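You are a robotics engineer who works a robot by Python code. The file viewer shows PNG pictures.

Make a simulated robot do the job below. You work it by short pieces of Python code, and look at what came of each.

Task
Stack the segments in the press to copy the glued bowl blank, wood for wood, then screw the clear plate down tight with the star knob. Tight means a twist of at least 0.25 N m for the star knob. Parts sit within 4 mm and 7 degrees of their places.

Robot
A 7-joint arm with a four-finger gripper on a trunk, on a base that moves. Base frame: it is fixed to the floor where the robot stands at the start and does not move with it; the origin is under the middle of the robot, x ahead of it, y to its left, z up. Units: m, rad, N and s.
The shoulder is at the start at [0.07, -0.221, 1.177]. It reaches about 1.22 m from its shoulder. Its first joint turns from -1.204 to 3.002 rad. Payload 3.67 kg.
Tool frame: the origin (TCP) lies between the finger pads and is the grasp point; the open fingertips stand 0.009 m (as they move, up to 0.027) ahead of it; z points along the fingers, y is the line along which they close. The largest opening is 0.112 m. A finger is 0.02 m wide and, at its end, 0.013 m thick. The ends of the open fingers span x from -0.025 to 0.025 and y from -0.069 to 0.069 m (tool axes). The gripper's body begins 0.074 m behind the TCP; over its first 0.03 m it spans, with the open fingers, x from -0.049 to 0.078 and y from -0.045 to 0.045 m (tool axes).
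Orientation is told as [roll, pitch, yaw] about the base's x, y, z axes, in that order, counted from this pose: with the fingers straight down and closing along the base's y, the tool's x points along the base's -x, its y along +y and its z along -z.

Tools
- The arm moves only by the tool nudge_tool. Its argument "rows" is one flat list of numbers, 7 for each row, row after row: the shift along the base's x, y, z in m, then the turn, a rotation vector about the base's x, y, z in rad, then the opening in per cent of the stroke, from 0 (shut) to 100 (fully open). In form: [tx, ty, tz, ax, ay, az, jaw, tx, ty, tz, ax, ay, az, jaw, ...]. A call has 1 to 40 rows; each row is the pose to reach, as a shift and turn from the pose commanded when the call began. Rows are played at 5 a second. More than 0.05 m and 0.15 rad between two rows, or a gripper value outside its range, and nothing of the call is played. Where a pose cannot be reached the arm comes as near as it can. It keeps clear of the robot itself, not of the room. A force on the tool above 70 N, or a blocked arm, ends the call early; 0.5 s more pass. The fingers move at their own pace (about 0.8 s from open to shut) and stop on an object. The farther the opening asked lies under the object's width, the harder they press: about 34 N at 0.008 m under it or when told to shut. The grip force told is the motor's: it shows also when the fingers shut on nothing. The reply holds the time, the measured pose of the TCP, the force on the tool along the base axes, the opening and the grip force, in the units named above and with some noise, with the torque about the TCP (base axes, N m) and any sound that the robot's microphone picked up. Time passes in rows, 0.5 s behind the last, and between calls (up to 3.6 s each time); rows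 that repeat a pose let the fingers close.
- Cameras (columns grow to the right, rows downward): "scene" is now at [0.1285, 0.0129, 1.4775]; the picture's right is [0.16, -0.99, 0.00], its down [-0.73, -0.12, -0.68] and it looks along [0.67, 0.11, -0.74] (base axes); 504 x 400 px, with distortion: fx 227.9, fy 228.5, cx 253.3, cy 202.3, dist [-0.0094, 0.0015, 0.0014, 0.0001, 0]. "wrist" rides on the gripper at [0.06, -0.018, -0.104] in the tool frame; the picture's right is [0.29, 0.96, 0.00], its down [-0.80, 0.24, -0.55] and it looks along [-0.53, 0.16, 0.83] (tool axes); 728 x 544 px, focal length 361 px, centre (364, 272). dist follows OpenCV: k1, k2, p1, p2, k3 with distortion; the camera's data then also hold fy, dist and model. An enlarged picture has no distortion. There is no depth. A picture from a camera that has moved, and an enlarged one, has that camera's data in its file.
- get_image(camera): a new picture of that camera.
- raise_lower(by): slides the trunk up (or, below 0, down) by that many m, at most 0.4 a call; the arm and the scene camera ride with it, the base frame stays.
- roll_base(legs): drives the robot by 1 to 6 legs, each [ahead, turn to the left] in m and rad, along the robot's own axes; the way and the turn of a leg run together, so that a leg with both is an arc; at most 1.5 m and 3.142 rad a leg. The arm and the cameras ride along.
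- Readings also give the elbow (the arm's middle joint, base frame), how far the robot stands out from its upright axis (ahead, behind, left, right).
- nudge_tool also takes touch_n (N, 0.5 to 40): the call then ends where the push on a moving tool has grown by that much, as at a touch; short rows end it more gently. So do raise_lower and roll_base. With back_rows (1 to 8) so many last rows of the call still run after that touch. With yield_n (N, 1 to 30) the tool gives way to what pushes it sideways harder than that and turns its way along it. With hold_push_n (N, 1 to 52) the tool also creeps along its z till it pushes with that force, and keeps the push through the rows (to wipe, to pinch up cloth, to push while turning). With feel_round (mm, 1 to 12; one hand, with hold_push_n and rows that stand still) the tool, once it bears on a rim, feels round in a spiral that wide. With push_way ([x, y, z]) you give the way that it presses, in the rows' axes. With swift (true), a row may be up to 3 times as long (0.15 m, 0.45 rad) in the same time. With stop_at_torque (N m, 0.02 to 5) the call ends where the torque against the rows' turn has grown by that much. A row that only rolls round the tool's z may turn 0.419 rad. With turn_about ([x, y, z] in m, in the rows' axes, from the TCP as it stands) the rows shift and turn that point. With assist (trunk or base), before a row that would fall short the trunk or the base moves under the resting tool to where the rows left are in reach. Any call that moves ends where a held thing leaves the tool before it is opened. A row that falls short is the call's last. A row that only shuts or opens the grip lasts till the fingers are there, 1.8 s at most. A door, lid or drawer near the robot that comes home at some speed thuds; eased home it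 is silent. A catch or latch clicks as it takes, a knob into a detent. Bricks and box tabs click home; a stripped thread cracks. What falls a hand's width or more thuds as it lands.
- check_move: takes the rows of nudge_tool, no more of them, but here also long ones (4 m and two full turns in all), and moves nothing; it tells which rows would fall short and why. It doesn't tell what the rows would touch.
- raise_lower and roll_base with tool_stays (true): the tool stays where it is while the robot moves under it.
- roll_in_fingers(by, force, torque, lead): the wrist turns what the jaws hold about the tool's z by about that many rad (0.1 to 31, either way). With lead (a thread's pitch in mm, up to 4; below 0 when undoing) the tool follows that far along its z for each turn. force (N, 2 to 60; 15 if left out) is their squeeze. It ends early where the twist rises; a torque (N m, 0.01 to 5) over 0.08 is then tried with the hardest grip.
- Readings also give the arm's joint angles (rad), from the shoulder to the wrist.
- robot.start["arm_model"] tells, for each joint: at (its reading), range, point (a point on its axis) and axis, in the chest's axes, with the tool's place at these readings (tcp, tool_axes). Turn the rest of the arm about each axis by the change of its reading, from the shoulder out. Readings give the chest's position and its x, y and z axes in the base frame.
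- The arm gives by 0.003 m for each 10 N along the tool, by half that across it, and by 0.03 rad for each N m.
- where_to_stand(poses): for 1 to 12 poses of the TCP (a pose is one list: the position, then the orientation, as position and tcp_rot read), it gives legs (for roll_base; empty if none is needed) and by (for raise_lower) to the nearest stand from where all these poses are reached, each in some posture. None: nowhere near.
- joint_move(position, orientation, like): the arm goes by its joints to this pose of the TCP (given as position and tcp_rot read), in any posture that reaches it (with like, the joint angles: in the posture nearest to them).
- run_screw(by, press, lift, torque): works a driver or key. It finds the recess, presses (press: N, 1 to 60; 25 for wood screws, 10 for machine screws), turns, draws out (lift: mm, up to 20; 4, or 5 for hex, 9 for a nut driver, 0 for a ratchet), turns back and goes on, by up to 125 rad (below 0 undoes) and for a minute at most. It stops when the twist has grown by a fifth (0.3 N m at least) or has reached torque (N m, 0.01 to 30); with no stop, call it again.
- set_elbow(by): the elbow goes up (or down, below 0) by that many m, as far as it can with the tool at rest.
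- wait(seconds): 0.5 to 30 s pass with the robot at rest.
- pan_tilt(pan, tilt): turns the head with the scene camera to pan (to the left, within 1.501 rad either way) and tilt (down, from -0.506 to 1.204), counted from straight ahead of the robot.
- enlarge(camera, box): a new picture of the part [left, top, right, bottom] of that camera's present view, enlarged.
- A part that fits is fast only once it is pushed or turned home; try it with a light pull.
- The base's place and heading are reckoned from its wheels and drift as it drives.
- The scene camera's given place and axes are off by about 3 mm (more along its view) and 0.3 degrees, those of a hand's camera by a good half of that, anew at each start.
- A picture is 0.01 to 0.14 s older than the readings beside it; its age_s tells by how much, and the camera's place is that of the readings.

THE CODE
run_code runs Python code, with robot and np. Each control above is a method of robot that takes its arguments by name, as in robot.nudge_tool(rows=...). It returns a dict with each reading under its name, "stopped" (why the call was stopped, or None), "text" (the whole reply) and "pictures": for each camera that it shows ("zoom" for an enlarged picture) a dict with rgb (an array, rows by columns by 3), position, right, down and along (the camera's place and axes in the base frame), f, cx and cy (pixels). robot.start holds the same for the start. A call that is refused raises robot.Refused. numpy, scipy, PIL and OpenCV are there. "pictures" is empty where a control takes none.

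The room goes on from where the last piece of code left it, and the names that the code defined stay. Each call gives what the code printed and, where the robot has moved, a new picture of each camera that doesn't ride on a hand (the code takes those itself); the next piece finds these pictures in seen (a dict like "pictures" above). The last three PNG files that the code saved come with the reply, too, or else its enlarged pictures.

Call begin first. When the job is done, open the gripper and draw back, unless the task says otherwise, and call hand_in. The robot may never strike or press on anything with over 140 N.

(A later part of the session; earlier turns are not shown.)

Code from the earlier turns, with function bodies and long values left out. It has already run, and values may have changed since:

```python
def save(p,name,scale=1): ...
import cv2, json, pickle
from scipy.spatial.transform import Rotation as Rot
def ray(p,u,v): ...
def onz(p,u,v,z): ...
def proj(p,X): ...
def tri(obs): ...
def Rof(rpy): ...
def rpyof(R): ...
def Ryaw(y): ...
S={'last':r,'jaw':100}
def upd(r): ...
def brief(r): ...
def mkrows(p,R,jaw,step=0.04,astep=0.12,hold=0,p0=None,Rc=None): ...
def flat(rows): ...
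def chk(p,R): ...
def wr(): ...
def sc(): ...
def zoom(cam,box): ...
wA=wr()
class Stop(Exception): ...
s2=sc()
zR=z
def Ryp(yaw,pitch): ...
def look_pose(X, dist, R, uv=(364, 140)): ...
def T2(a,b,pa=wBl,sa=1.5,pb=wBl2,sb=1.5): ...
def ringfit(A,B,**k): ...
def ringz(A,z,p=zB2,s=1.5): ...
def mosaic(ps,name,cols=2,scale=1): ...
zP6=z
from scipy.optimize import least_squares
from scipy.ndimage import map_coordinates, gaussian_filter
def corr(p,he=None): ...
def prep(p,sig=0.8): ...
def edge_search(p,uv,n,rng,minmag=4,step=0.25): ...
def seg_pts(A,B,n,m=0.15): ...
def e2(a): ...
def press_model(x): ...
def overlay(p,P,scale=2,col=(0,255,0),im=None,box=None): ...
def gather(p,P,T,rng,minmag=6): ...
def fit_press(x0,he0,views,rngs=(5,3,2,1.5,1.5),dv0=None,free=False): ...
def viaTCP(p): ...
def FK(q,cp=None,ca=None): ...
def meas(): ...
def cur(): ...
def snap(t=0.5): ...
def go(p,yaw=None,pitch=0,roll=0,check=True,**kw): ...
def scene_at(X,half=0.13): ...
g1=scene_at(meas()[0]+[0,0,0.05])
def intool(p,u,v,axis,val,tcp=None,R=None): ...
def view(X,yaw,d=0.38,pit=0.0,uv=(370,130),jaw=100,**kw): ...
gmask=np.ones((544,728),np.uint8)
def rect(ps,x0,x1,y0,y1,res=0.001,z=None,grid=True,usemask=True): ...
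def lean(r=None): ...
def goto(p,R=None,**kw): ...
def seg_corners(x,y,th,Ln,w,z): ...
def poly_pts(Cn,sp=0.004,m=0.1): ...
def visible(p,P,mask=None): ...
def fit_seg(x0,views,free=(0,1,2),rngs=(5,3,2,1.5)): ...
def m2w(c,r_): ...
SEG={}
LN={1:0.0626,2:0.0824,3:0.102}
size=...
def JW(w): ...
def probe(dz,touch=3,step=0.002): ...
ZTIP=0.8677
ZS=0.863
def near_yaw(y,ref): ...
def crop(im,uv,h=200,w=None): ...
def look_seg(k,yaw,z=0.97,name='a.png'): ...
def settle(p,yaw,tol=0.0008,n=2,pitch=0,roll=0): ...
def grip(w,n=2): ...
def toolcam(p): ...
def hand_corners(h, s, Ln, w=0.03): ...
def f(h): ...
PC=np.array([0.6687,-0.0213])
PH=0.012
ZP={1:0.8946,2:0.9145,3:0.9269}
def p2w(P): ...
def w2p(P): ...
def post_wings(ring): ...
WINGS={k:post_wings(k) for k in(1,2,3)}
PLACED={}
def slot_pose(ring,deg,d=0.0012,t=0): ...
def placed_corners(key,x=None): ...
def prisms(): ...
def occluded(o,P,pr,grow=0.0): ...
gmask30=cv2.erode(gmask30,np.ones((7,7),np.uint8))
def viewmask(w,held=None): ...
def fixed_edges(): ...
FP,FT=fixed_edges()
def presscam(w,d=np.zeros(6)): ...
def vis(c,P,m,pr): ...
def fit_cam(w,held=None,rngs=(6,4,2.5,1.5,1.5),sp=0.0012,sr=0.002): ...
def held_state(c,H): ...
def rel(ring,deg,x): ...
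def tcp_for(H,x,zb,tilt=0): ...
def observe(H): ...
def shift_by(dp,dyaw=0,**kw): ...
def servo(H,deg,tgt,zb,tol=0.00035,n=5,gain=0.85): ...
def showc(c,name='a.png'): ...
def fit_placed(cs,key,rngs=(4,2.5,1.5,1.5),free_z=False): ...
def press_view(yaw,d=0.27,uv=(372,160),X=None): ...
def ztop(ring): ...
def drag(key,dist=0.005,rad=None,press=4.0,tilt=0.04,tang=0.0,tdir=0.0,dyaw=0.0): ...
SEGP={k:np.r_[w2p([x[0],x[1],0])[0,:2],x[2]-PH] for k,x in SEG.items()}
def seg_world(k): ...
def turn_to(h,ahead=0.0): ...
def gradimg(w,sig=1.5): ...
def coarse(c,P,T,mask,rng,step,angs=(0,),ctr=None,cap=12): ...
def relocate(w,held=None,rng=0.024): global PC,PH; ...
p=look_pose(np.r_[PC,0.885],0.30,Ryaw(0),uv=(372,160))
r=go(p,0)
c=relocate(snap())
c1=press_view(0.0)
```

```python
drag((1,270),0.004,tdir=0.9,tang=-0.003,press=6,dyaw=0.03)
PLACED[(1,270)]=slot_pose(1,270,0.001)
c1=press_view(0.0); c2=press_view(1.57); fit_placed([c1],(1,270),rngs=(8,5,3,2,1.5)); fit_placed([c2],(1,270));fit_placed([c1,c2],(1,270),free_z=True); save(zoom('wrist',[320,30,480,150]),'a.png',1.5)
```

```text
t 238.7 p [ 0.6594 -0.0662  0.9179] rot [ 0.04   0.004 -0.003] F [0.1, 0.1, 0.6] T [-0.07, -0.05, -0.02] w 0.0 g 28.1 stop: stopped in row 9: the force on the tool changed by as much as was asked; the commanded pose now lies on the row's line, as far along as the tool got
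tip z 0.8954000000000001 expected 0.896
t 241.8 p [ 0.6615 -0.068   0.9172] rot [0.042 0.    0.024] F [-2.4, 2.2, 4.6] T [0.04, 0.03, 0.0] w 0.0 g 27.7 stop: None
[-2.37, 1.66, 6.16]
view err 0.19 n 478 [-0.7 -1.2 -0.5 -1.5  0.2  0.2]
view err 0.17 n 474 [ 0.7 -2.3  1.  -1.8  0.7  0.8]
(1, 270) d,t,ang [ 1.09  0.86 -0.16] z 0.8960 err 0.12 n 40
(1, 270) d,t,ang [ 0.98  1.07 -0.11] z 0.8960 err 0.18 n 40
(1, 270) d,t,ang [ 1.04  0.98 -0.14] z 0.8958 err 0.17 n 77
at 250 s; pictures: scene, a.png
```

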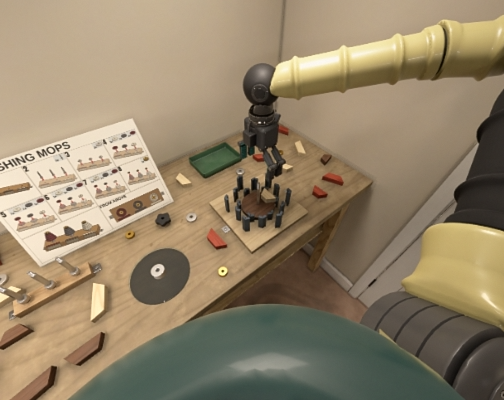

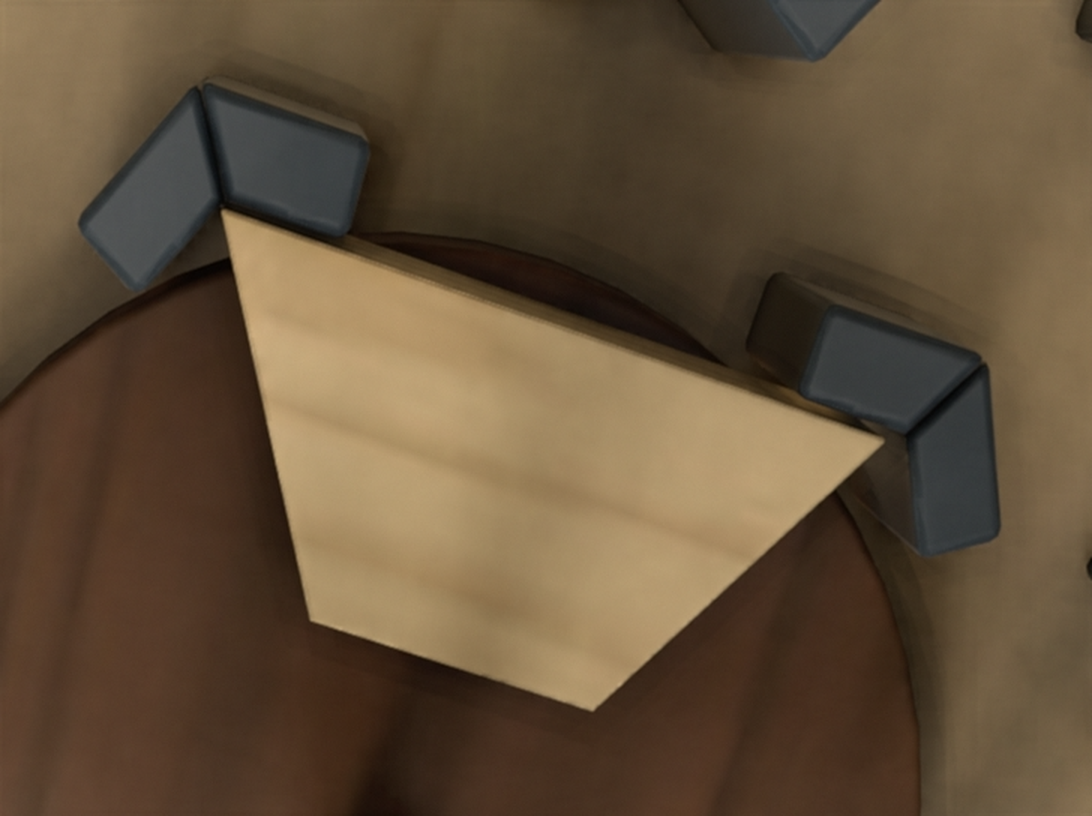

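```python
def look_seg(k,s,z=0.985,name='a.png',yawref=None,back=0.0):
    x=seg_world(k); yaw=near_yaw(x[2]-s*np.pi/2,S['yaw'] if yawref is None else yawref)
    p=np.array([x[0],x[1],z])+Ryaw(yaw)@[back,0,0]
    if np.linalg.norm(cur()[0][:2]-p[:2])>0.02: go([p[0],p[1],max(z,1.03)],yaw,jaw=JW(0.06),v=False,step=0.03)
    r=go(p,yaw,jaw=S.get('lookjaw',100),v=False,step=0.03,hold=1); w=snap(); c=corr(w)
    P,T=poly_pts(seg_corners(*x)); b,s2_=coarse(c,P,T,gmask,0.021,0.001,angs=(-0.1,-0.05,0,0.05,0.1),ctr=np.r_[x[:2],0],cap=8)
    x0=x.copy(); x0[:3]+=b[1:]
    xn,e,n=fit_seg(x0,[w],rngs=(3,2,1.5)); xf,e2_,_=fit_seg(xn,[w],free=(0,1,2,3,4),rngs=(2,1.5))
    print(k,xn[:3],'shift',((xn-x)[:3]*[1000,1000,57.3]).round(1),'score %.1f/%.1f'%(b[0],s2_),'err',round(e,2),n,'L,w',xf[3:5],'\n q',r['joint angles'],'elbow',r['elbow'],'lean %.4f'%lean())
    im=overlay(c,poly_pts(seg_corners(*xn))[0],2); save({'rgb':im[:700,300:1200]},name)
    return xn,near_yaw(xn[2]-s*np.pi/2,yaw),w
go([0.68,0.0,1.06],0.0,v=False)
turn_to(-0.5); upd(robot.pan_tilt(pan=-0.2,tilt=0.85))
p=look_pose(np.r_[PC,0.885],0.30,Ryaw(0),uv=(372,160)); r=go(p,0); print(r['joint angles'],r['elbow'],lean())
c=relocate(snap())
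x=seg_world('W_f'); print(x)
r=go([0.70,-0.30,1.05],-1.3,jaw=JW(0.06),step=0.03); print(r['text'])
```

```text
base [0.1625, 0.3631, -0.512] None elbow [0.1656, -0.3135, 1.429] lean 0.0009
t 257.5 p [ 0.641  -0.0441  1.0668] rot [ 0.    -0.006  0.   ] F [-0.3, -0.1, -1.7] T [0.03, 0.0, 0.0] w 0.1121 g 0.1 stop: None
[2.323, 0.653, 0.915, 2.082, -1.112, -1.192, 0.632] [0.2551, -0.2798, 1.449] 0.00147648230602334
press [ 0.6613 -0.0317] -0.0077 score 8.7/2.4 err 0.17 n 493
[ 0.6952 -0.4321 -2.9027  0.0626  0.03    0.863 ]
t 261.3 p [ 0.7001 -0.3015  1.0489] rot [-0.003  0.003 -1.3  ] F [-0.1, -0.1, -0.2] T [0.01, 0.01, 0.02] w 0.0603 g 0.1 stop: None
t: 261.3
position: [0.7001, -0.3015, 1.0489]
tcp_rot: [-0.003, 0.003, -1.3]
force: [-0.1, -0.1, -0.2]
ft_torque: [0.01, 0.01, 0.02]
gripper_width: 0.0603
grip_force: 0.1
joint angles: [2.297, 0.691, 0.656, 1.63, -1.012, -1.201, 1.361]
elbow: [0.2457, -0.2956, 1.4282]
joints allow a turn about the tool's z of: [2.793, -4.363]
trunk travel left (down, up): [-0.621, 0.219]
robot x, y, heading: [0.1625, 0.3631, -0.512]
stands out: [0.861, 0.28, 0.3, 0.635]
chest position: [0.1602, 0.3626, 1.1722]
chest axes: [[0.8707, -0.4919, -0.0001], [0.4919, 0.8707, 0.0005], [-0.0002, -0.0005, 1.0]]
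head pan, tilt: [-0.202, 0.85]
stops so far: 2
at 261 s; pictures: scene
```

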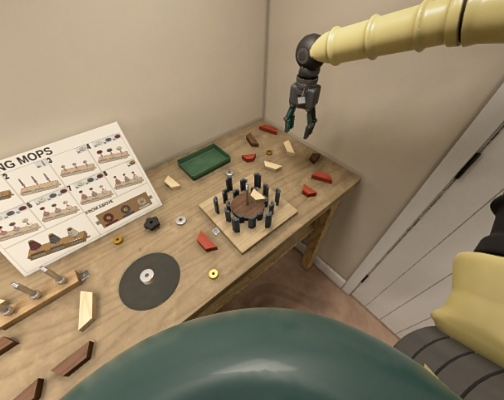

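```python
PCs,PHs=PC.copy(),PH
wA['w']=0.112; PC=np.array([0.688,-0.04]); PH=0.0; keep=dict(PLACED); PLACED.clear()
try: relocate(wA)
except Stop as e: print(e)
print('wall in press frame from the contact',w2p([0.5,-0.533,0])); oA,dA=ray(s2,343.5,108); oA=w2p(oA)[0]; dA=Rot.from_rotvec([0,0,-PH]).apply(dA)
PC,PH=PCs,PHs; PLACED.update(keep)
s=sc(); z=zoom('scene',[235,20,365,200]); save(z,'a.png',2); zW=z
w=snap(); save(w,'b.png',1.5)
```

```text
press [ 0.675  -0.0399] -0.0011 score 8.7/2.5 err 0.16 n 465
wall in press frame from the contact [[-0.1745 -0.4932  0.    ]]
at 262 s; pictures: scene, a.png, b.png
```

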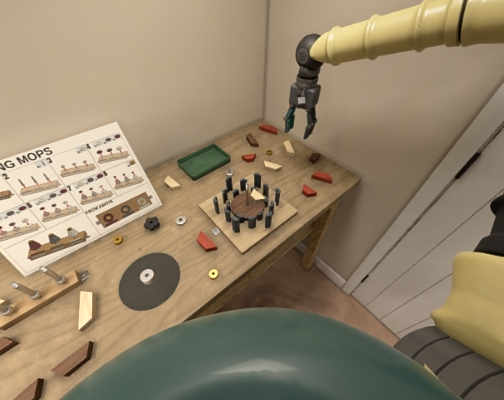

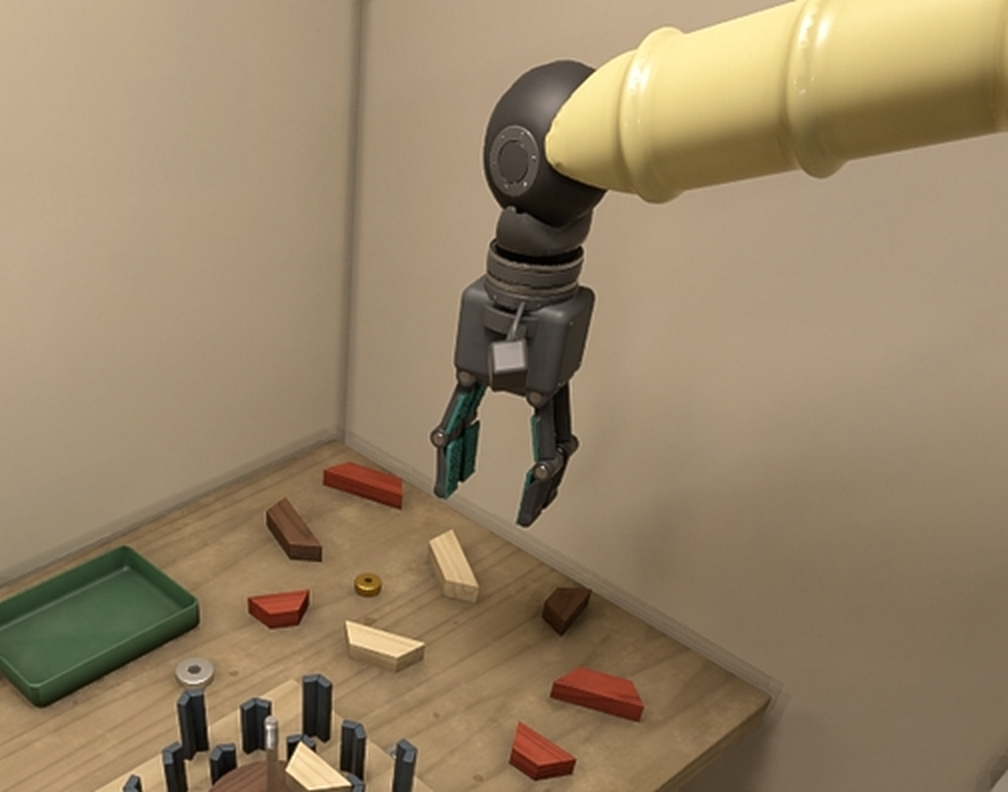

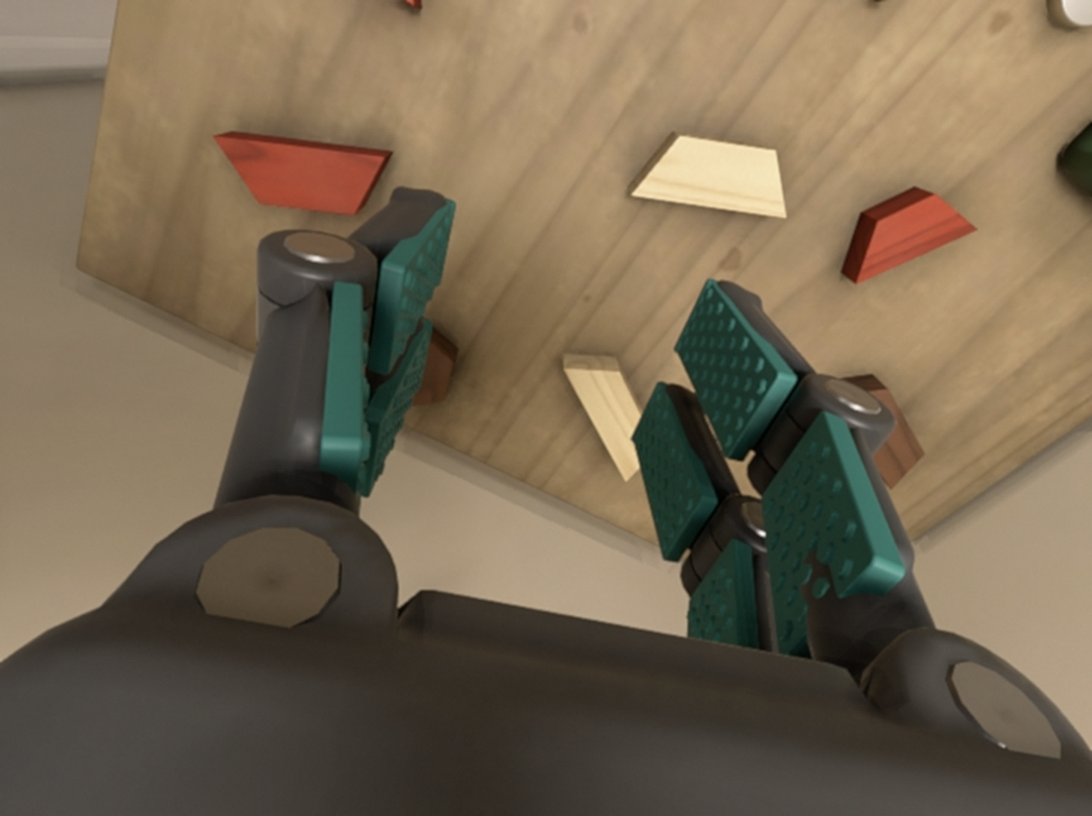

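```python
def bearing(p,uvs,pc,ph):
    o=np.array(p['position'])[:2]-pc; Rz=Rot.from_rotvec([0,0,-ph]).as_matrix()[:2,:2]
    ds=[ray(p,u,v)[1][:2] for u,v in uvs]; ds=[d/np.linalg.norm(d) for d in ds]; print(ds); return Rz@o,Rz@np.mean(ds,0)
o1,d1=bearing(zR,[(545/2,3/2),(516/2,100/2)],np.array([0.675,-0.0399]),-0.001)
o2,d2=bearing(zW,[(358/2,5/2),(346/2,420/2)],PC,PH)
t=np.linalg.solve(np.c_[d1,-d2],o2-o1); print('corner (press frame)',o1+t[0]*d1)
print('bench corners',w2p(onz(zW,772/2,697/2,0.8415)),w2p(onz(zW,337/2,441/2,0.8415)))
_,_,pts=FK(S['last']['joint angles'],S['last']['chest position'],S['last']['chest axes']); W=pts[5]; print(W,proj(zW,W)*2, np.dot(W-zW['position'],zW['along'])/zW['f']/2*1000,'mm/px')
print('floor/wall',w2p(onz(s,345,293,0)),w2p(onz(s,318,268,0)))
```

```text
[array([ 0.8882, -0.4595]), array([ 0.8886, -0.4587])]
[array([ 0.7222, -0.6916]), array([ 0.7203, -0.6937])]
corner (press frame) [ 0.4331 -0.4723]
bench corners [[-0.1689 -0.4616  0.8415]] [[ 0.4389 -0.466   0.8415]]
[ 0.6998 -0.3037  1.2691] [[551.4548 156.6908]] 0.6289197946628025 mm/px
floor/wall [[-0.3822 -0.4693  0.    ]] [[-0.162  -0.4724  0.    ]]
at 262 s; pictures: none, as the robot has not moved
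```

```python
WALLY=-0.472; WALLX=0.435
for n,(u,v) in dict(cam1=(901,118),cam2=(838,197),cam3=(845,30),box=(329,200)).items(): print(n,intool(g1,u/2,v/2,1,-0.018 if n!='box' else 0.018).round(1))
x,yaw,w=look_seg('W_f',-1,back=0.015)
print(w2p([x[0],x[1],0]),yaw)
```

```text
cam1 [  85.9  -18.  -120.3]
cam2 [  75.   -18.  -100.7]
cam3 [  68.9  -18.  -138.9]
box [ -47.1   18.  -106.9]
W_f [ 0.6925 -0.4347 -2.8977] shift [-2.7 -2.6  0.3] score 6.9/4.7 err 0.17 37 L,w [0.0626 0.0298] 
 q [2.175, 0.738, 0.621, 1.436, -1.03, -1.173, 1.19] elbow [0.2478, -0.3233, 1.374] lean 0.0007
[[ 0.0342 -0.4027  0.    ]] -1.3269186736632466
at 265 s; pictures: scene, a.png
```

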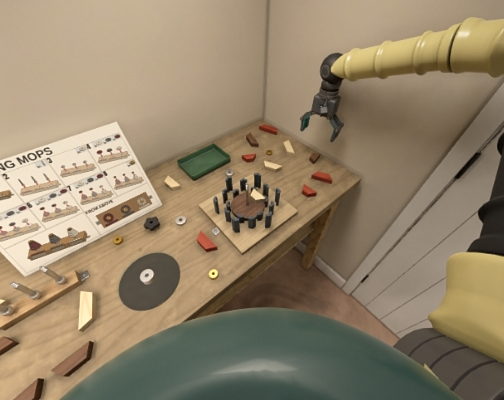

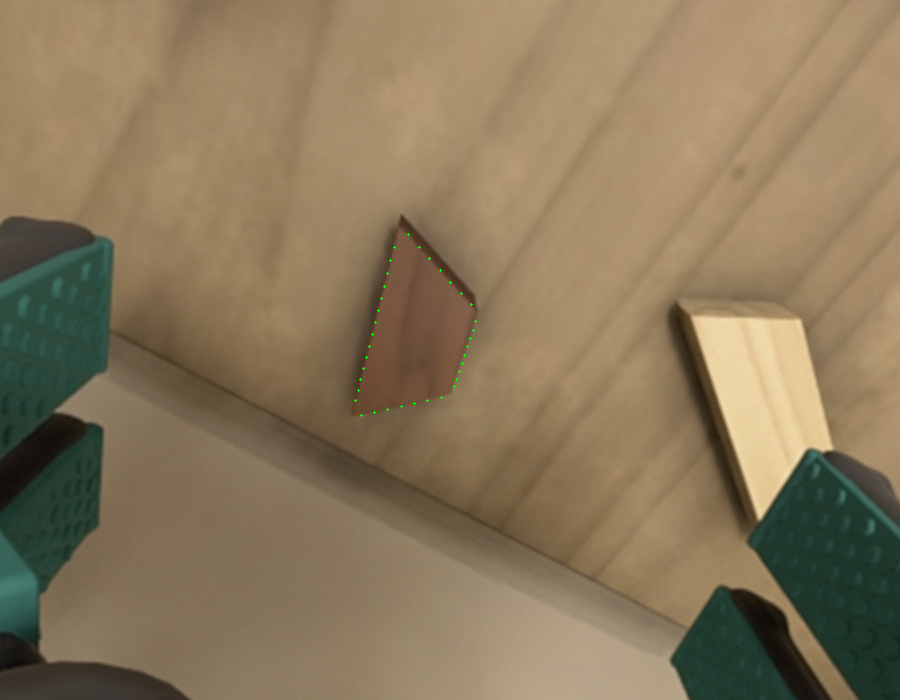

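```python
def hand_edges(h,s,Ln):
    C=hand_corners(h,s,Ln); P=[];T=[]
    def add(A,B,n,m0,m1):
        t=np.linspace(m0,m1,n)[:,None]; P.append(A+t*(B-A)); T.append(np.tile((B-A)/np.linalg.norm(B-A),(n,1)))
    add(C[0],C[3],14,0.08,0.9); add(C[4],C[7],14,0.08,0.9); add(C[1],C[2],14,0.12,0.85)
    ex=(Ln/2-0.027)/Ln; add(C[0],C[1],6,0.015,ex)
    li=Ln-0.0346
    if li/2>0.03: add(C[3],C[2],4,0.02,(li/2-0.027)/li)
    return np.vstack(P),np.vstack(T)
gm30raw=cv2.dilate(gmask30,np.ones((5,5),np.uint8))
def fit_hand(H,name=None,rngs=(10,6,3,2)):
    zz=zoom('wrist',[250,30,510,330]); tz=toolcam(zz); tz['sm']=prep(zz,1.2); t0=toolcam({'f':361.,'cx':364.,'cy':272.}); h=H['h'].copy(); h0=h.copy(); Ln=LN[H['ring']]
    sig=np.array([0.002,0.0005,0.001,0.004,0.008])
    for rng in rngs:
        P,T=hand_edges(h,H['s'],Ln); q,n,ok=gather(tz,P,T,rng,1.5); uv=proj(t0,P).astype(int); ok&=gm30raw[np.clip(uv[:,1],0,543),np.clip(uv[:,0],0,727)]>0
        f=lambda h: np.r_[((proj(tz,hand_edges(h,H['s'],Ln)[0][ok])-q[ok])*n[ok]).sum(1),(h-h0)/sig]
        s=least_squares(f,h,x_scale=sig,loss='cauchy',f_scale=1.0,max_nfev=20); h=s.x
    print('in hand',(h*1000).round(2),'err %.2f n %d'%(np.median(abs(s.fun[:-5])),ok.sum())); H['h']=h
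    if name: im=overlay(tz,hand_edges(h,H['s'],Ln)[0][ok],1.3); save({'rgb':overlay(tz,hand_corners(h,H['s'],Ln),1.3,(255,0,0),im)},name)
def grasp(k,x,yaw,s,depth=0.007,open_=0.044,lift=1.04,offx=0.0):
    zg=ZTIP+0.02-depth; xy=x[:2]+(Ryaw(yaw)@[offx,0,0])[:2]
    go([xy[0],xy[1],0.915],yaw,jaw=JW(open_),hold=1,v=False,step=0.02)
    go([xy[0],xy[1],zg],yaw,step=0.006,touch_n=4,v=False); e=settle([xy[0],xy[1],zg],yaw)
    r=grip(0.024); zt=np.mean([r['position'][2],zg+e[2]]); print('settle',e,'w',r['gripper_width'],'g',r['grip_force'],r['force'])
    if not 0.028<r['gripper_width']<0.0315: raise Stop('bad grip')
    H={'h':np.array([-offx,0.0004,zt-0.8613,0,0]),'s':s,'ring':size[k],'name':k}
    go([xy[0],xy[1],0.92],yaw,step=0.012,v=False); upd(robot.wait(seconds=0.5)); fit_hand(H,'b.png')
    if lift: go([xy[0],xy[1],lift],yaw,step=0.03,v=False)
    return H
H=grasp('W_f',x,yaw,-1)
```

```text
settle [ 0.0004 -0.0006 -0.0004] w 0.0302 g 20.3 [-0.2, 0.3, 1.2]
in hand [ 3.27 -0.23 17.08 -0.84  8.08] err 0.11 n 47
at 274 s; pictures: scene, b.png
```

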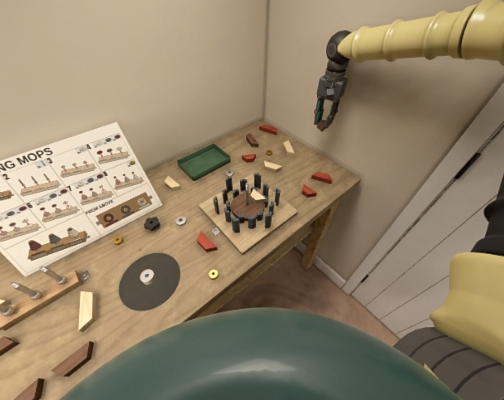

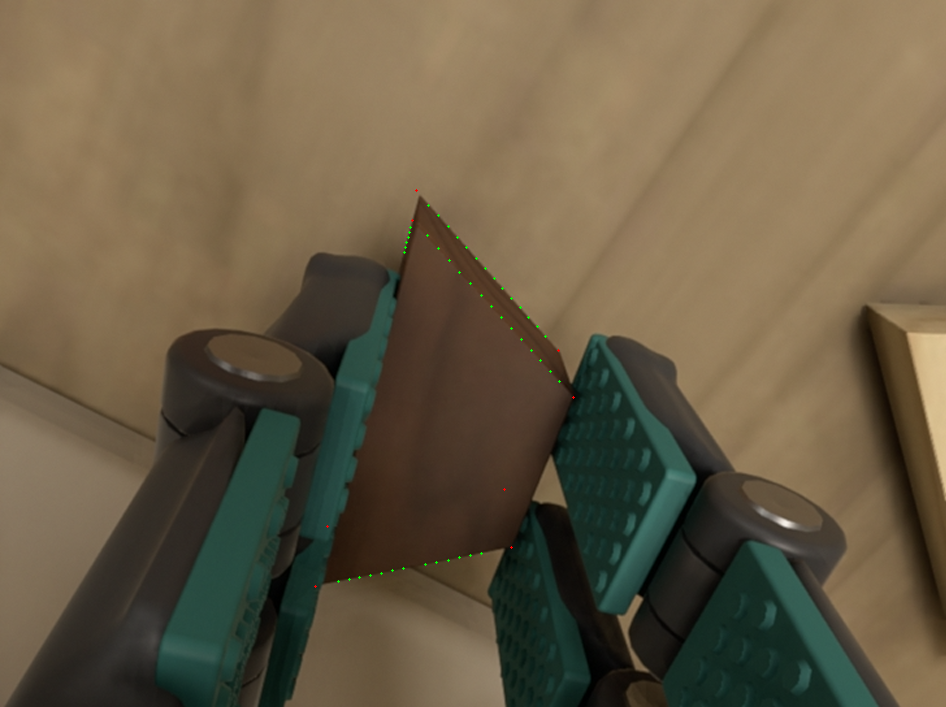

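```python
def hand_edges(h,s,Ln):
    C=hand_corners(h,s,Ln); P=[];T=[]
    def add(A,B,n,m0,m1):
        t=np.linspace(m0,m1,n)[:,None]; P.append(A+t*(B-A)); T.append(np.tile((B-A)/np.linalg.norm(B-A),(n,1)))
    add(C[0],C[3],14,0.08,0.9); add(C[4],C[7],14,0.08,0.9); add(C[1],C[2],14,0.12,0.85)
    ex=(Ln/2-0.027)/Ln; li=Ln-0.0346
    if s<0: add(C[4],C[5],8,0.015,ex+0.02)
    else:
        add(C[0],C[1],8,0.015,ex)
        add(C[7],C[3],4,0.1,0.5)
    return np.vstack(P),np.vstack(T)
H['h']=np.array([0.003,0.0004,0.0188,0,0]); fit_hand(H)
c6=corr(zP6)
for (a,b,v,z) in((617,678,607,0.968),(619,664,545,0.935),(620,659,480,0.876)): print('rod dia',np.linalg.norm(onz(c6,a/1.8,v/1.8,z)-onz(c6,b/1.8,v/1.8,z)))
def toolfit(h,s,ring,rngs=(12,6,3,2,1.5)):
    w=snap(); c=toolcam(w); c['sm']=prep(w); h=h.copy(); Ln=LN[ring]
    for rng in rngs:
        P,T=poly_pts(hand_corners(h,s,Ln)[:4]); q,n,ok=gather(c,P,T,rng,2)
        def f(y):
            hh=h.copy(); hh[[0,1,3]]=y; return ((proj(c,poly_pts(hand_corners(hh,s,Ln)[:4])[0][ok])-q[ok])*n[ok]).sum(1)
        r=least_squares(f,h[[0,1,3]],x_scale=0.01,loss='cauchy',f_scale=0.7,max_nfev=15); h[[0,1,3]]=r.x
    c['P']=poly_pts(hand_corners(h,s,Ln)[:4])[0]; return h,np.median(abs(r.fun)),c
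def grasp(k,x,yaw,s,depth=0.007,open_=0.044,lift=1.04,offx=0.0,pre=True):
    zg=ZTIP+0.02-depth; xy=x[:2]+(Ryaw(yaw)@[offx,0,0])[:2]
    if pre: go([xy[0],xy[1],0.915],yaw,jaw=JW(open_),hold=1,v=False,step=0.02)
    go([xy[0],xy[1],zg],yaw,step=0.006,touch_n=4,v=False,jaw=JW(open_))
    for it in range(3):
        h,e,c=toolfit(np.array([-offx,0,meas()[0][2]-0.8615,0,0]),s,size[k]); print(' pre-grip',(h*1000).round(1),'err %.2f'%e)
        d=np.array([h[0]+offx,h[1]-0.0004,0]); dz=zg-meas()[0][2]
        if e>0.8 or np.abs(d).max()>0.008: save({'rgb':overlay(c,c['P'],1.5)},'b.png'); raise Stop('poor pre-grip fit')
        if np.abs(d).max()<0.0008 and abs(dz)<0.0008 and abs(h[3])<0.02 or it==2: break
        pc,Rc=cur(); S['yaw']-=h[3]; goto(pc+Rc@d+[0,0,dz],Rot.from_rotvec([0,0,-h[3]]).as_matrix()@Rc,step=0.003,v=False)
    z0=meas()[0][2]; r=grip(0.024); zt=np.mean([r['position'][2],z0]); print('w',r['gripper_width'],'g',r['grip_force'],r['force'],zt)
    if not 0.028<r['gripper_width']<0.0315: raise Stop('bad grip')
    H={'h':np.array([h[0],0.0004,zt-0.8615,0,0]),'s':s,'ring':size[k],'name':k}
    xy=cur()[0][:2]; goto([xy[0],xy[1],0.92],step=0.012,v=False); upd(robot.wait(seconds=0.5)); fit_hand(H,'b.png')
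    if lift: goto([xy[0],xy[1],lift],step=0.03,v=False)
    return H
spot=p2w([0.02,-0.25,0])[0]
go([spot[0],spot[1],1.04],-0.6,step=0.03,v=False); go([spot[0],spot[1],0.888],step=0.02,v=False)
r=shift_by([0,0,-0.012],step=0.001,touch_n=2,ok=True); print('bottom at',meas()[0][2]-H['h'][2]-0.02)
shift_by([0,0,0.0003]); grip(0.044)
xx=np.r_[(meas()[0]+meas()[1]@H['h'][:3])[:2],0]
H=grasp('W_f',xx,S['yaw'],-1,pre=False)
```

```text
in hand [ 2.61  0.42 18.57 -0.13  9.27] err 0.08 n 50
rod dia 0.010486403888483967
rod dia 0.00873372377204588
rod dia 0.009182638511538768
t 280.8 p [ 0.6784 -0.2819  0.881 ] rot [-0.004  0.    -0.599] F [0.0, 0.2, 1.5] T [0.03, 0.03, 0.01] w 0.0302 g 20.2 stop: stopped in row 9: the force on the tool changed by as much as was asked; the commanded pose now lies on the row's line, as far along as the tool got
bottom at 0.842434356900961
 pre-grip [ 0.3  0.8 19.9 -5.   0. ] err 0.33
w 0.0299 g 20.2 [0.3, 0.4, 1.5] 0.8815
in hand [ 0.21  0.34 18.89 -1.28  5.74] err 0.13 n 50
at 288 s; pictures: scene, b.png
```

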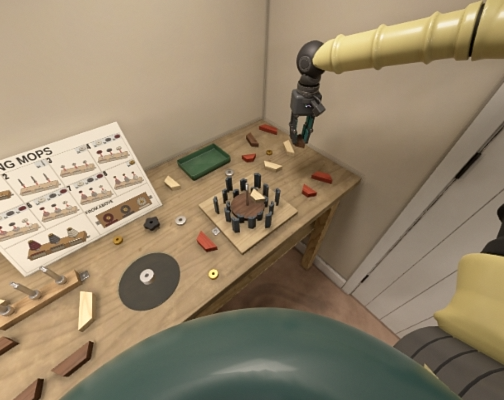

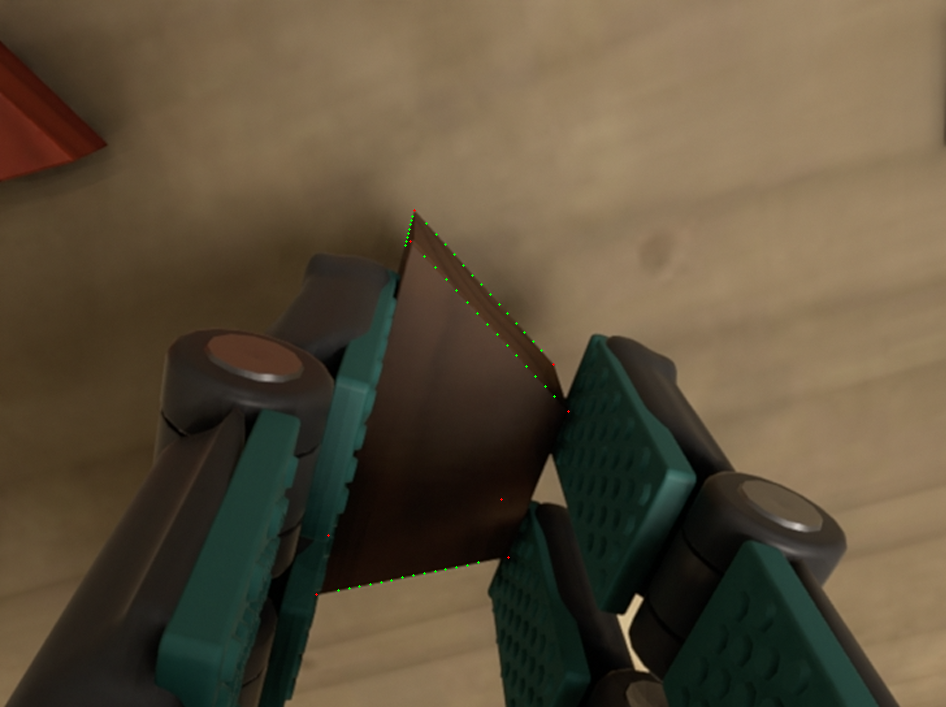

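```python
from scipy.optimize import minimize
def sep(A,B):
    best=-1
    for P_,Q_ in((A,B),(B,A)):
        c=P_.mean(0)
        for i in range(len(P_)):
            a,b=P_[i],P_[(i+1)%len(P_)]; n=np.array([(b-a)[1],-(b-a)[0]]); n/=np.linalg.norm(n); n*=np.sign(n@(a-c))
            best=max(best,((Q_-a)@n).min())
    return best
def clearances(ring,x,posts=True):
    A=seg_corners(x[0],x[1],x[2],LN[ring],0.03,0)[:,:2]
    cp=min(sep(A,w_[:,:2]) for w_ in WINGS[ring] if np.linalg.norm(w_[0,:2]-x[:2])<0.07)-0.0005 if posts else 1
    cn=[sep(A,placed_corners(k)[:,:2]) for k in PLACED if k[0]==ring and 0.01<np.linalg.norm(PLACED[k][:2]-x[:2])<0.09]
    return [cp]+cn
def sp3(ring,deg,y):
    x=slot_pose(ring,deg,y[0]*1e-3,y[1]*1e-3); x[2]+=np.radians(y[2]); return x
def best_entry(ring,deg,pref=(1.2,0,0),cap=1.3,posts=True,wt=0.05):
    def f(y): return -min(cap,1000*min(clearances(ring,sp3(ring,deg,y),posts)))+wt*np.linalg.norm((np.array(y)-pref)*[1,1,1.5])
    s=min((minimize(f,y0,method='Nelder-Mead',options=dict(initial_simplex=np.vstack([y0,y0+0.5*np.eye(3)]),xatol=0.02,fatol=0.005)) for y0 in (np.array(pref,float),np.array([2.5,0.5,0]),np.array([2.5,-0.5,0]))),key=lambda s:s.fun)
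    print('entry d,t,ang',s.x.round(2),'clear',(1000*np.array(clearances(ring,sp3(ring,deg,s.x),posts))).round(2)); return s.x
def approach(H,deg,tilt=0.0,reloc=False):
    ring=H['ring']; zb=max(ZP[ring],ztop(ring))
    p,yaw,roll=tcp_for(H,slot_pose(ring,deg,-0.004 if ring==1 else 0.0),1.003,tilt)
    r=go(p,yaw,roll=roll,step=0.03,v=False); print('q',r['joint angles'],'elbow',r['elbow'])
    if reloc: 
        relocate(snap(),hand_corners(H['h'],H['s'],LN[ring]))
    p,yaw,roll=tcp_for(H,slot_pose(ring,deg,-0.003 if ring==1 else 0.0),max(0.935,zb+0.02),tilt); go(p,yaw,roll=roll,step=0.015,v=False,touch_n=6)
    st,z,c=observe(H); print('  high',rel(ring,deg,st),z,c['err'],c['n'])
    e=slot_pose(ring,deg,0.0)-st; e[2]=(e[2]+np.pi)%(2*np.pi)-np.pi
    if np.linalg.norm(e[:2])>0.01 or c['err']>0.6: showc(c); raise Stop('poor fit')
    shift_by([e[0],e[1],zb+0.006-z],e[2],step=0.005,touch_n=5)
def lower(H,deg,dz=0.018,touch=2.5):
    r=shift_by([0,0,-dz],step=0.001,touch_n=touch,ok=True)
    st,z,c=observe(H); ring=H['ring']; print('lowered',rel(ring,deg,st),'bottom over seat %.1f mm'%((z-ztop(ring-1))*1000),S['last']['mean force'],S['last']['ft_torque']); return st,z,c
y=best_entry(1,330,pref=(1.2,0.6,0))
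approach(H,330,0.02)
st,z,c=servo(H,330,sp3(1,330,y),ztop(1)+0.0025,tol=0.0003)
st,z,c=lower(H,330); showc(c)
```

```text
entry d,t,ang [ 1.15  0.68 -0.04] clear [0.33 0.33]
q [2.155, 0.62, 1.021, 1.93, -1.154, -1.262, -0.445] elbow [0.3052, -0.2903, 1.399]
  high [-5.06  0.81 -0.11] 0.9349116582114083 0.24554827226695453 258
  servo [-0.09 -1.11 -0.11] zb 0.9025 err 0.30 n 203 F [0.44, 0.04, -0.39]
  servo [ 1.73  1.16 -0.11] zb 0.8988 err 0.32 n 221 F [-0.02, -0.21, 0.0]
  servo [ 1.49  0.77 -0.09] zb 0.8985 err 0.31 n 214 F [0.0, -0.01, -0.09]
  servo [ 1.52  0.8  -0.09] zb 0.8985 err 0.32 n 216 F [0.18, -0.32, -0.12]
  servo [ 0.91  1.01 -0.1 ] zb 0.8979 err 0.29 n 214 F [-0.02, -0.27, -0.15]
  servo [ 0.71  0.64 -0.11] zb 0.8986 err 0.32 n 215 F [-0.34, -0.02, 0.01]
t 306.9 p [ 0.6971 -0.0512  0.9221] rot [0.025 0.001 1.037] F [-0.5, -1.1, 0.7] T [0.03, 0.0, -0.01] w 0.0299 g 19.9 stop: stopped in row 18: the force on the tool changed by as much as was asked; the commanded pose now lies on the row's line, as far along as the tool got
lowered [ 0.78  0.79 -0.08] bottom over seat 7.6 mm [-1.72, -0.65, -0.03] [-0.03, 0.09, 0.0]
at 307 s; pictures: scene, a.png
```

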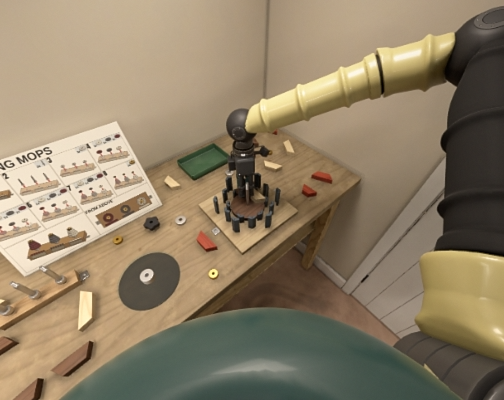

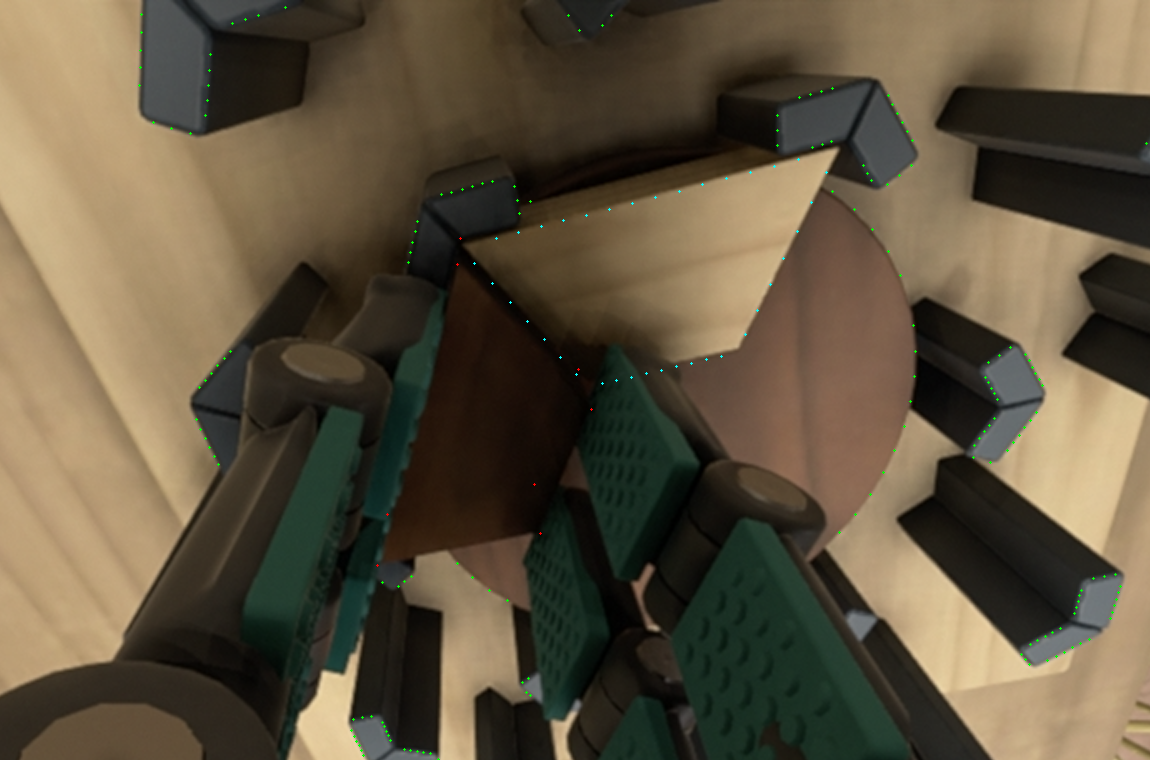

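```python
def force(t=1.0):
    return np.array(upd(robot.wait(seconds=t))['mean force'])
def unload(n=6,tol=0.45):
    for i in range(n):
        F=force(); print('  F',F)
        if np.abs(F).max()<tol: return
        d=np.where(np.abs(F)>tol*0.7,F/6000+np.sign(F)*0.0001,0); d[2]*=2
        pc,Rc=cur(); goto(pc+d,Rc,v=False)
def release(H,deg,w=0.0315):
    ring=H['ring']; al=np.radians(deg)
    st,z,c=observe(H); print('before release',rel(ring,deg,st),'over seat %.1f'%((z-ztop(ring-1))*1000),S['last']['mean force'])
    PLACED[(ring,deg)]=st.copy(); WOOD[(ring,deg)]=H['name']
    r=grip(w,3); print('open',r['gripper_width'],r['grip_force'],r.get('mean force'))
    w_=snap(); c=fit_cam(w_); fit_placed([c],(ring,deg),rngs=(8,4,2,1.5)); showc(c,'b.png')
    shift_by([0,0,0.010],step=0.003,touch_n=4); shift_by((0.003*e2(al) if ring==1 else 0*e2(al))+[0,0,0.02],step=0.01,touch_n=6); goto(np.r_[cur()[0][:2],1.025],step=0.03,v=False)
WOOD={(1,270):'M_q'}
shift_by(np.array([0,0,0.0006])-0.0005*e2(np.radians(60))-0.0002*e2(np.radians(330)))
unload(); release(H,330)
def survey(yaws=None,keys_=None,name='a.png'):
    yaws=[S['yaw']] if yaws is None else yaws
    top=max(k[0] for k in PLACED); cs=[press_view(y,X=np.r_[PC,ztop(top)-0.011],d=0.27+0.01*(top-1)) for y in yaws]
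    for k in (keys_ or [k for k in PLACED if k[0]==top]): fit_placed(cs,k,rngs=(5,3,2,1.5))
    showc(cs[0],name); return cs
cs=survey()
```

```text
F [-0.92  0.68 -0.06]
  F [ 0.11  0.12 -0.05]
before release [ 1.52  0.52 -0.1 ] over seat 9.0 [-0.27, -0.22, 0.19]
open 0.0311 0.0 [-0.04, -0.02, 0.22]
(1, 330) d,t,ang [ 3.11 -0.44  0.18] z 0.8960 err 0.13 n 15
view err 0.19 n 477 [-0.9 -0.2  0.  -0.2 -0.2 -0.9]
(1, 270) d,t,ang [ 0.65 -0.76  0.28] z 0.8960 err 0.16 n 40
(1, 330) d,t,ang [ 0.62 -1.92  0.81] z 0.8960 err 0.34 n 24
at 318 s; pictures: scene, b.png, a.png
```

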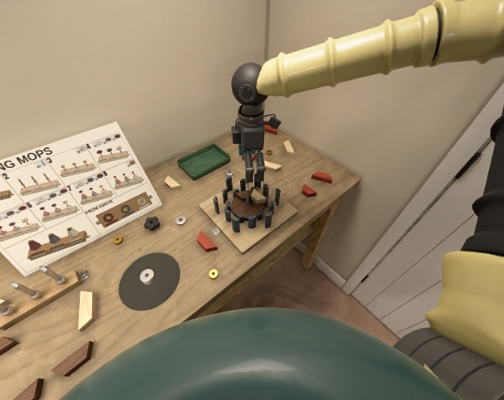

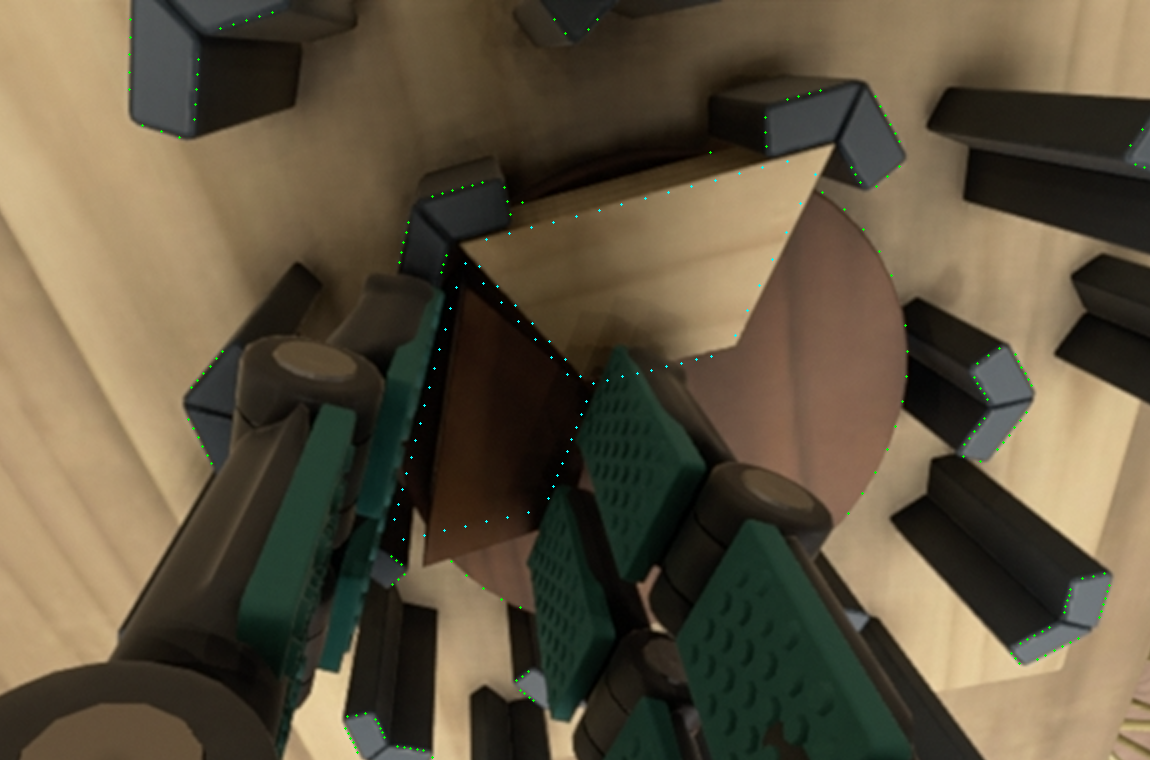

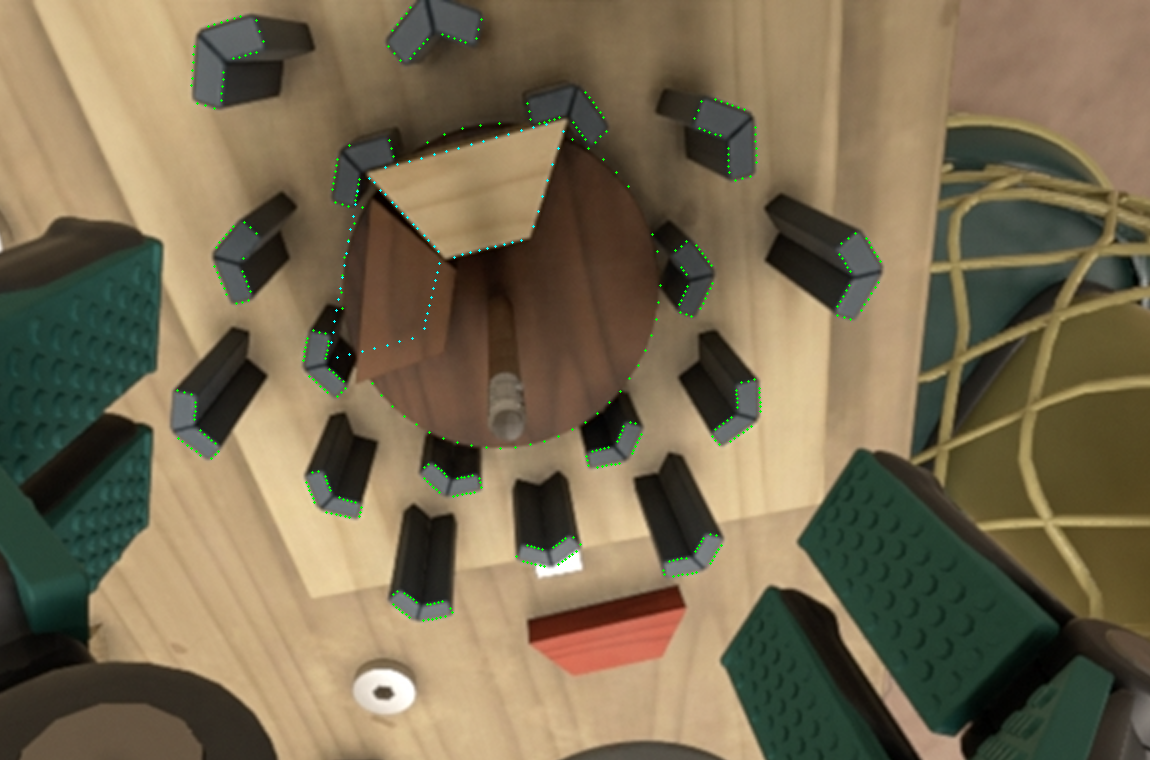

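```python
def refind(cs,key,rng=0.012):
    x=PLACED[key]; P,T=poly_pts(placed_corners(key)); b,s2_=coarse(cs[0],P,T,cs[0]['mask'],rng,0.0007,angs=np.arange(-0.2,0.201,0.04),ctr=np.r_[x[:2],0],cap=6)
    PLACED[key]=x+np.array(b[1:]); print('score %.1f/%.1f'%(b[0],s2_)); return fit_placed(cs,key,rngs=(3,2,1.5))
PLACED[(1,330)]=sp3(1,330,[8,5,5])
cs.append(press_view(2.4))
refind(cs,(1,330),0.005); showc(cs[0],'a.png'); showc(cs[1],'b.png')
```

```text
view err 0.19 n 448 [ 0.  -0.3 -1.  -0.7  0.1  0.2]
score 5.3/3.5
(1, 330) d,t,ang [8.1  3.07 6.76] z 0.8960 err 0.31 n 71
at 321 s; pictures: scene, a.png, b.png
```

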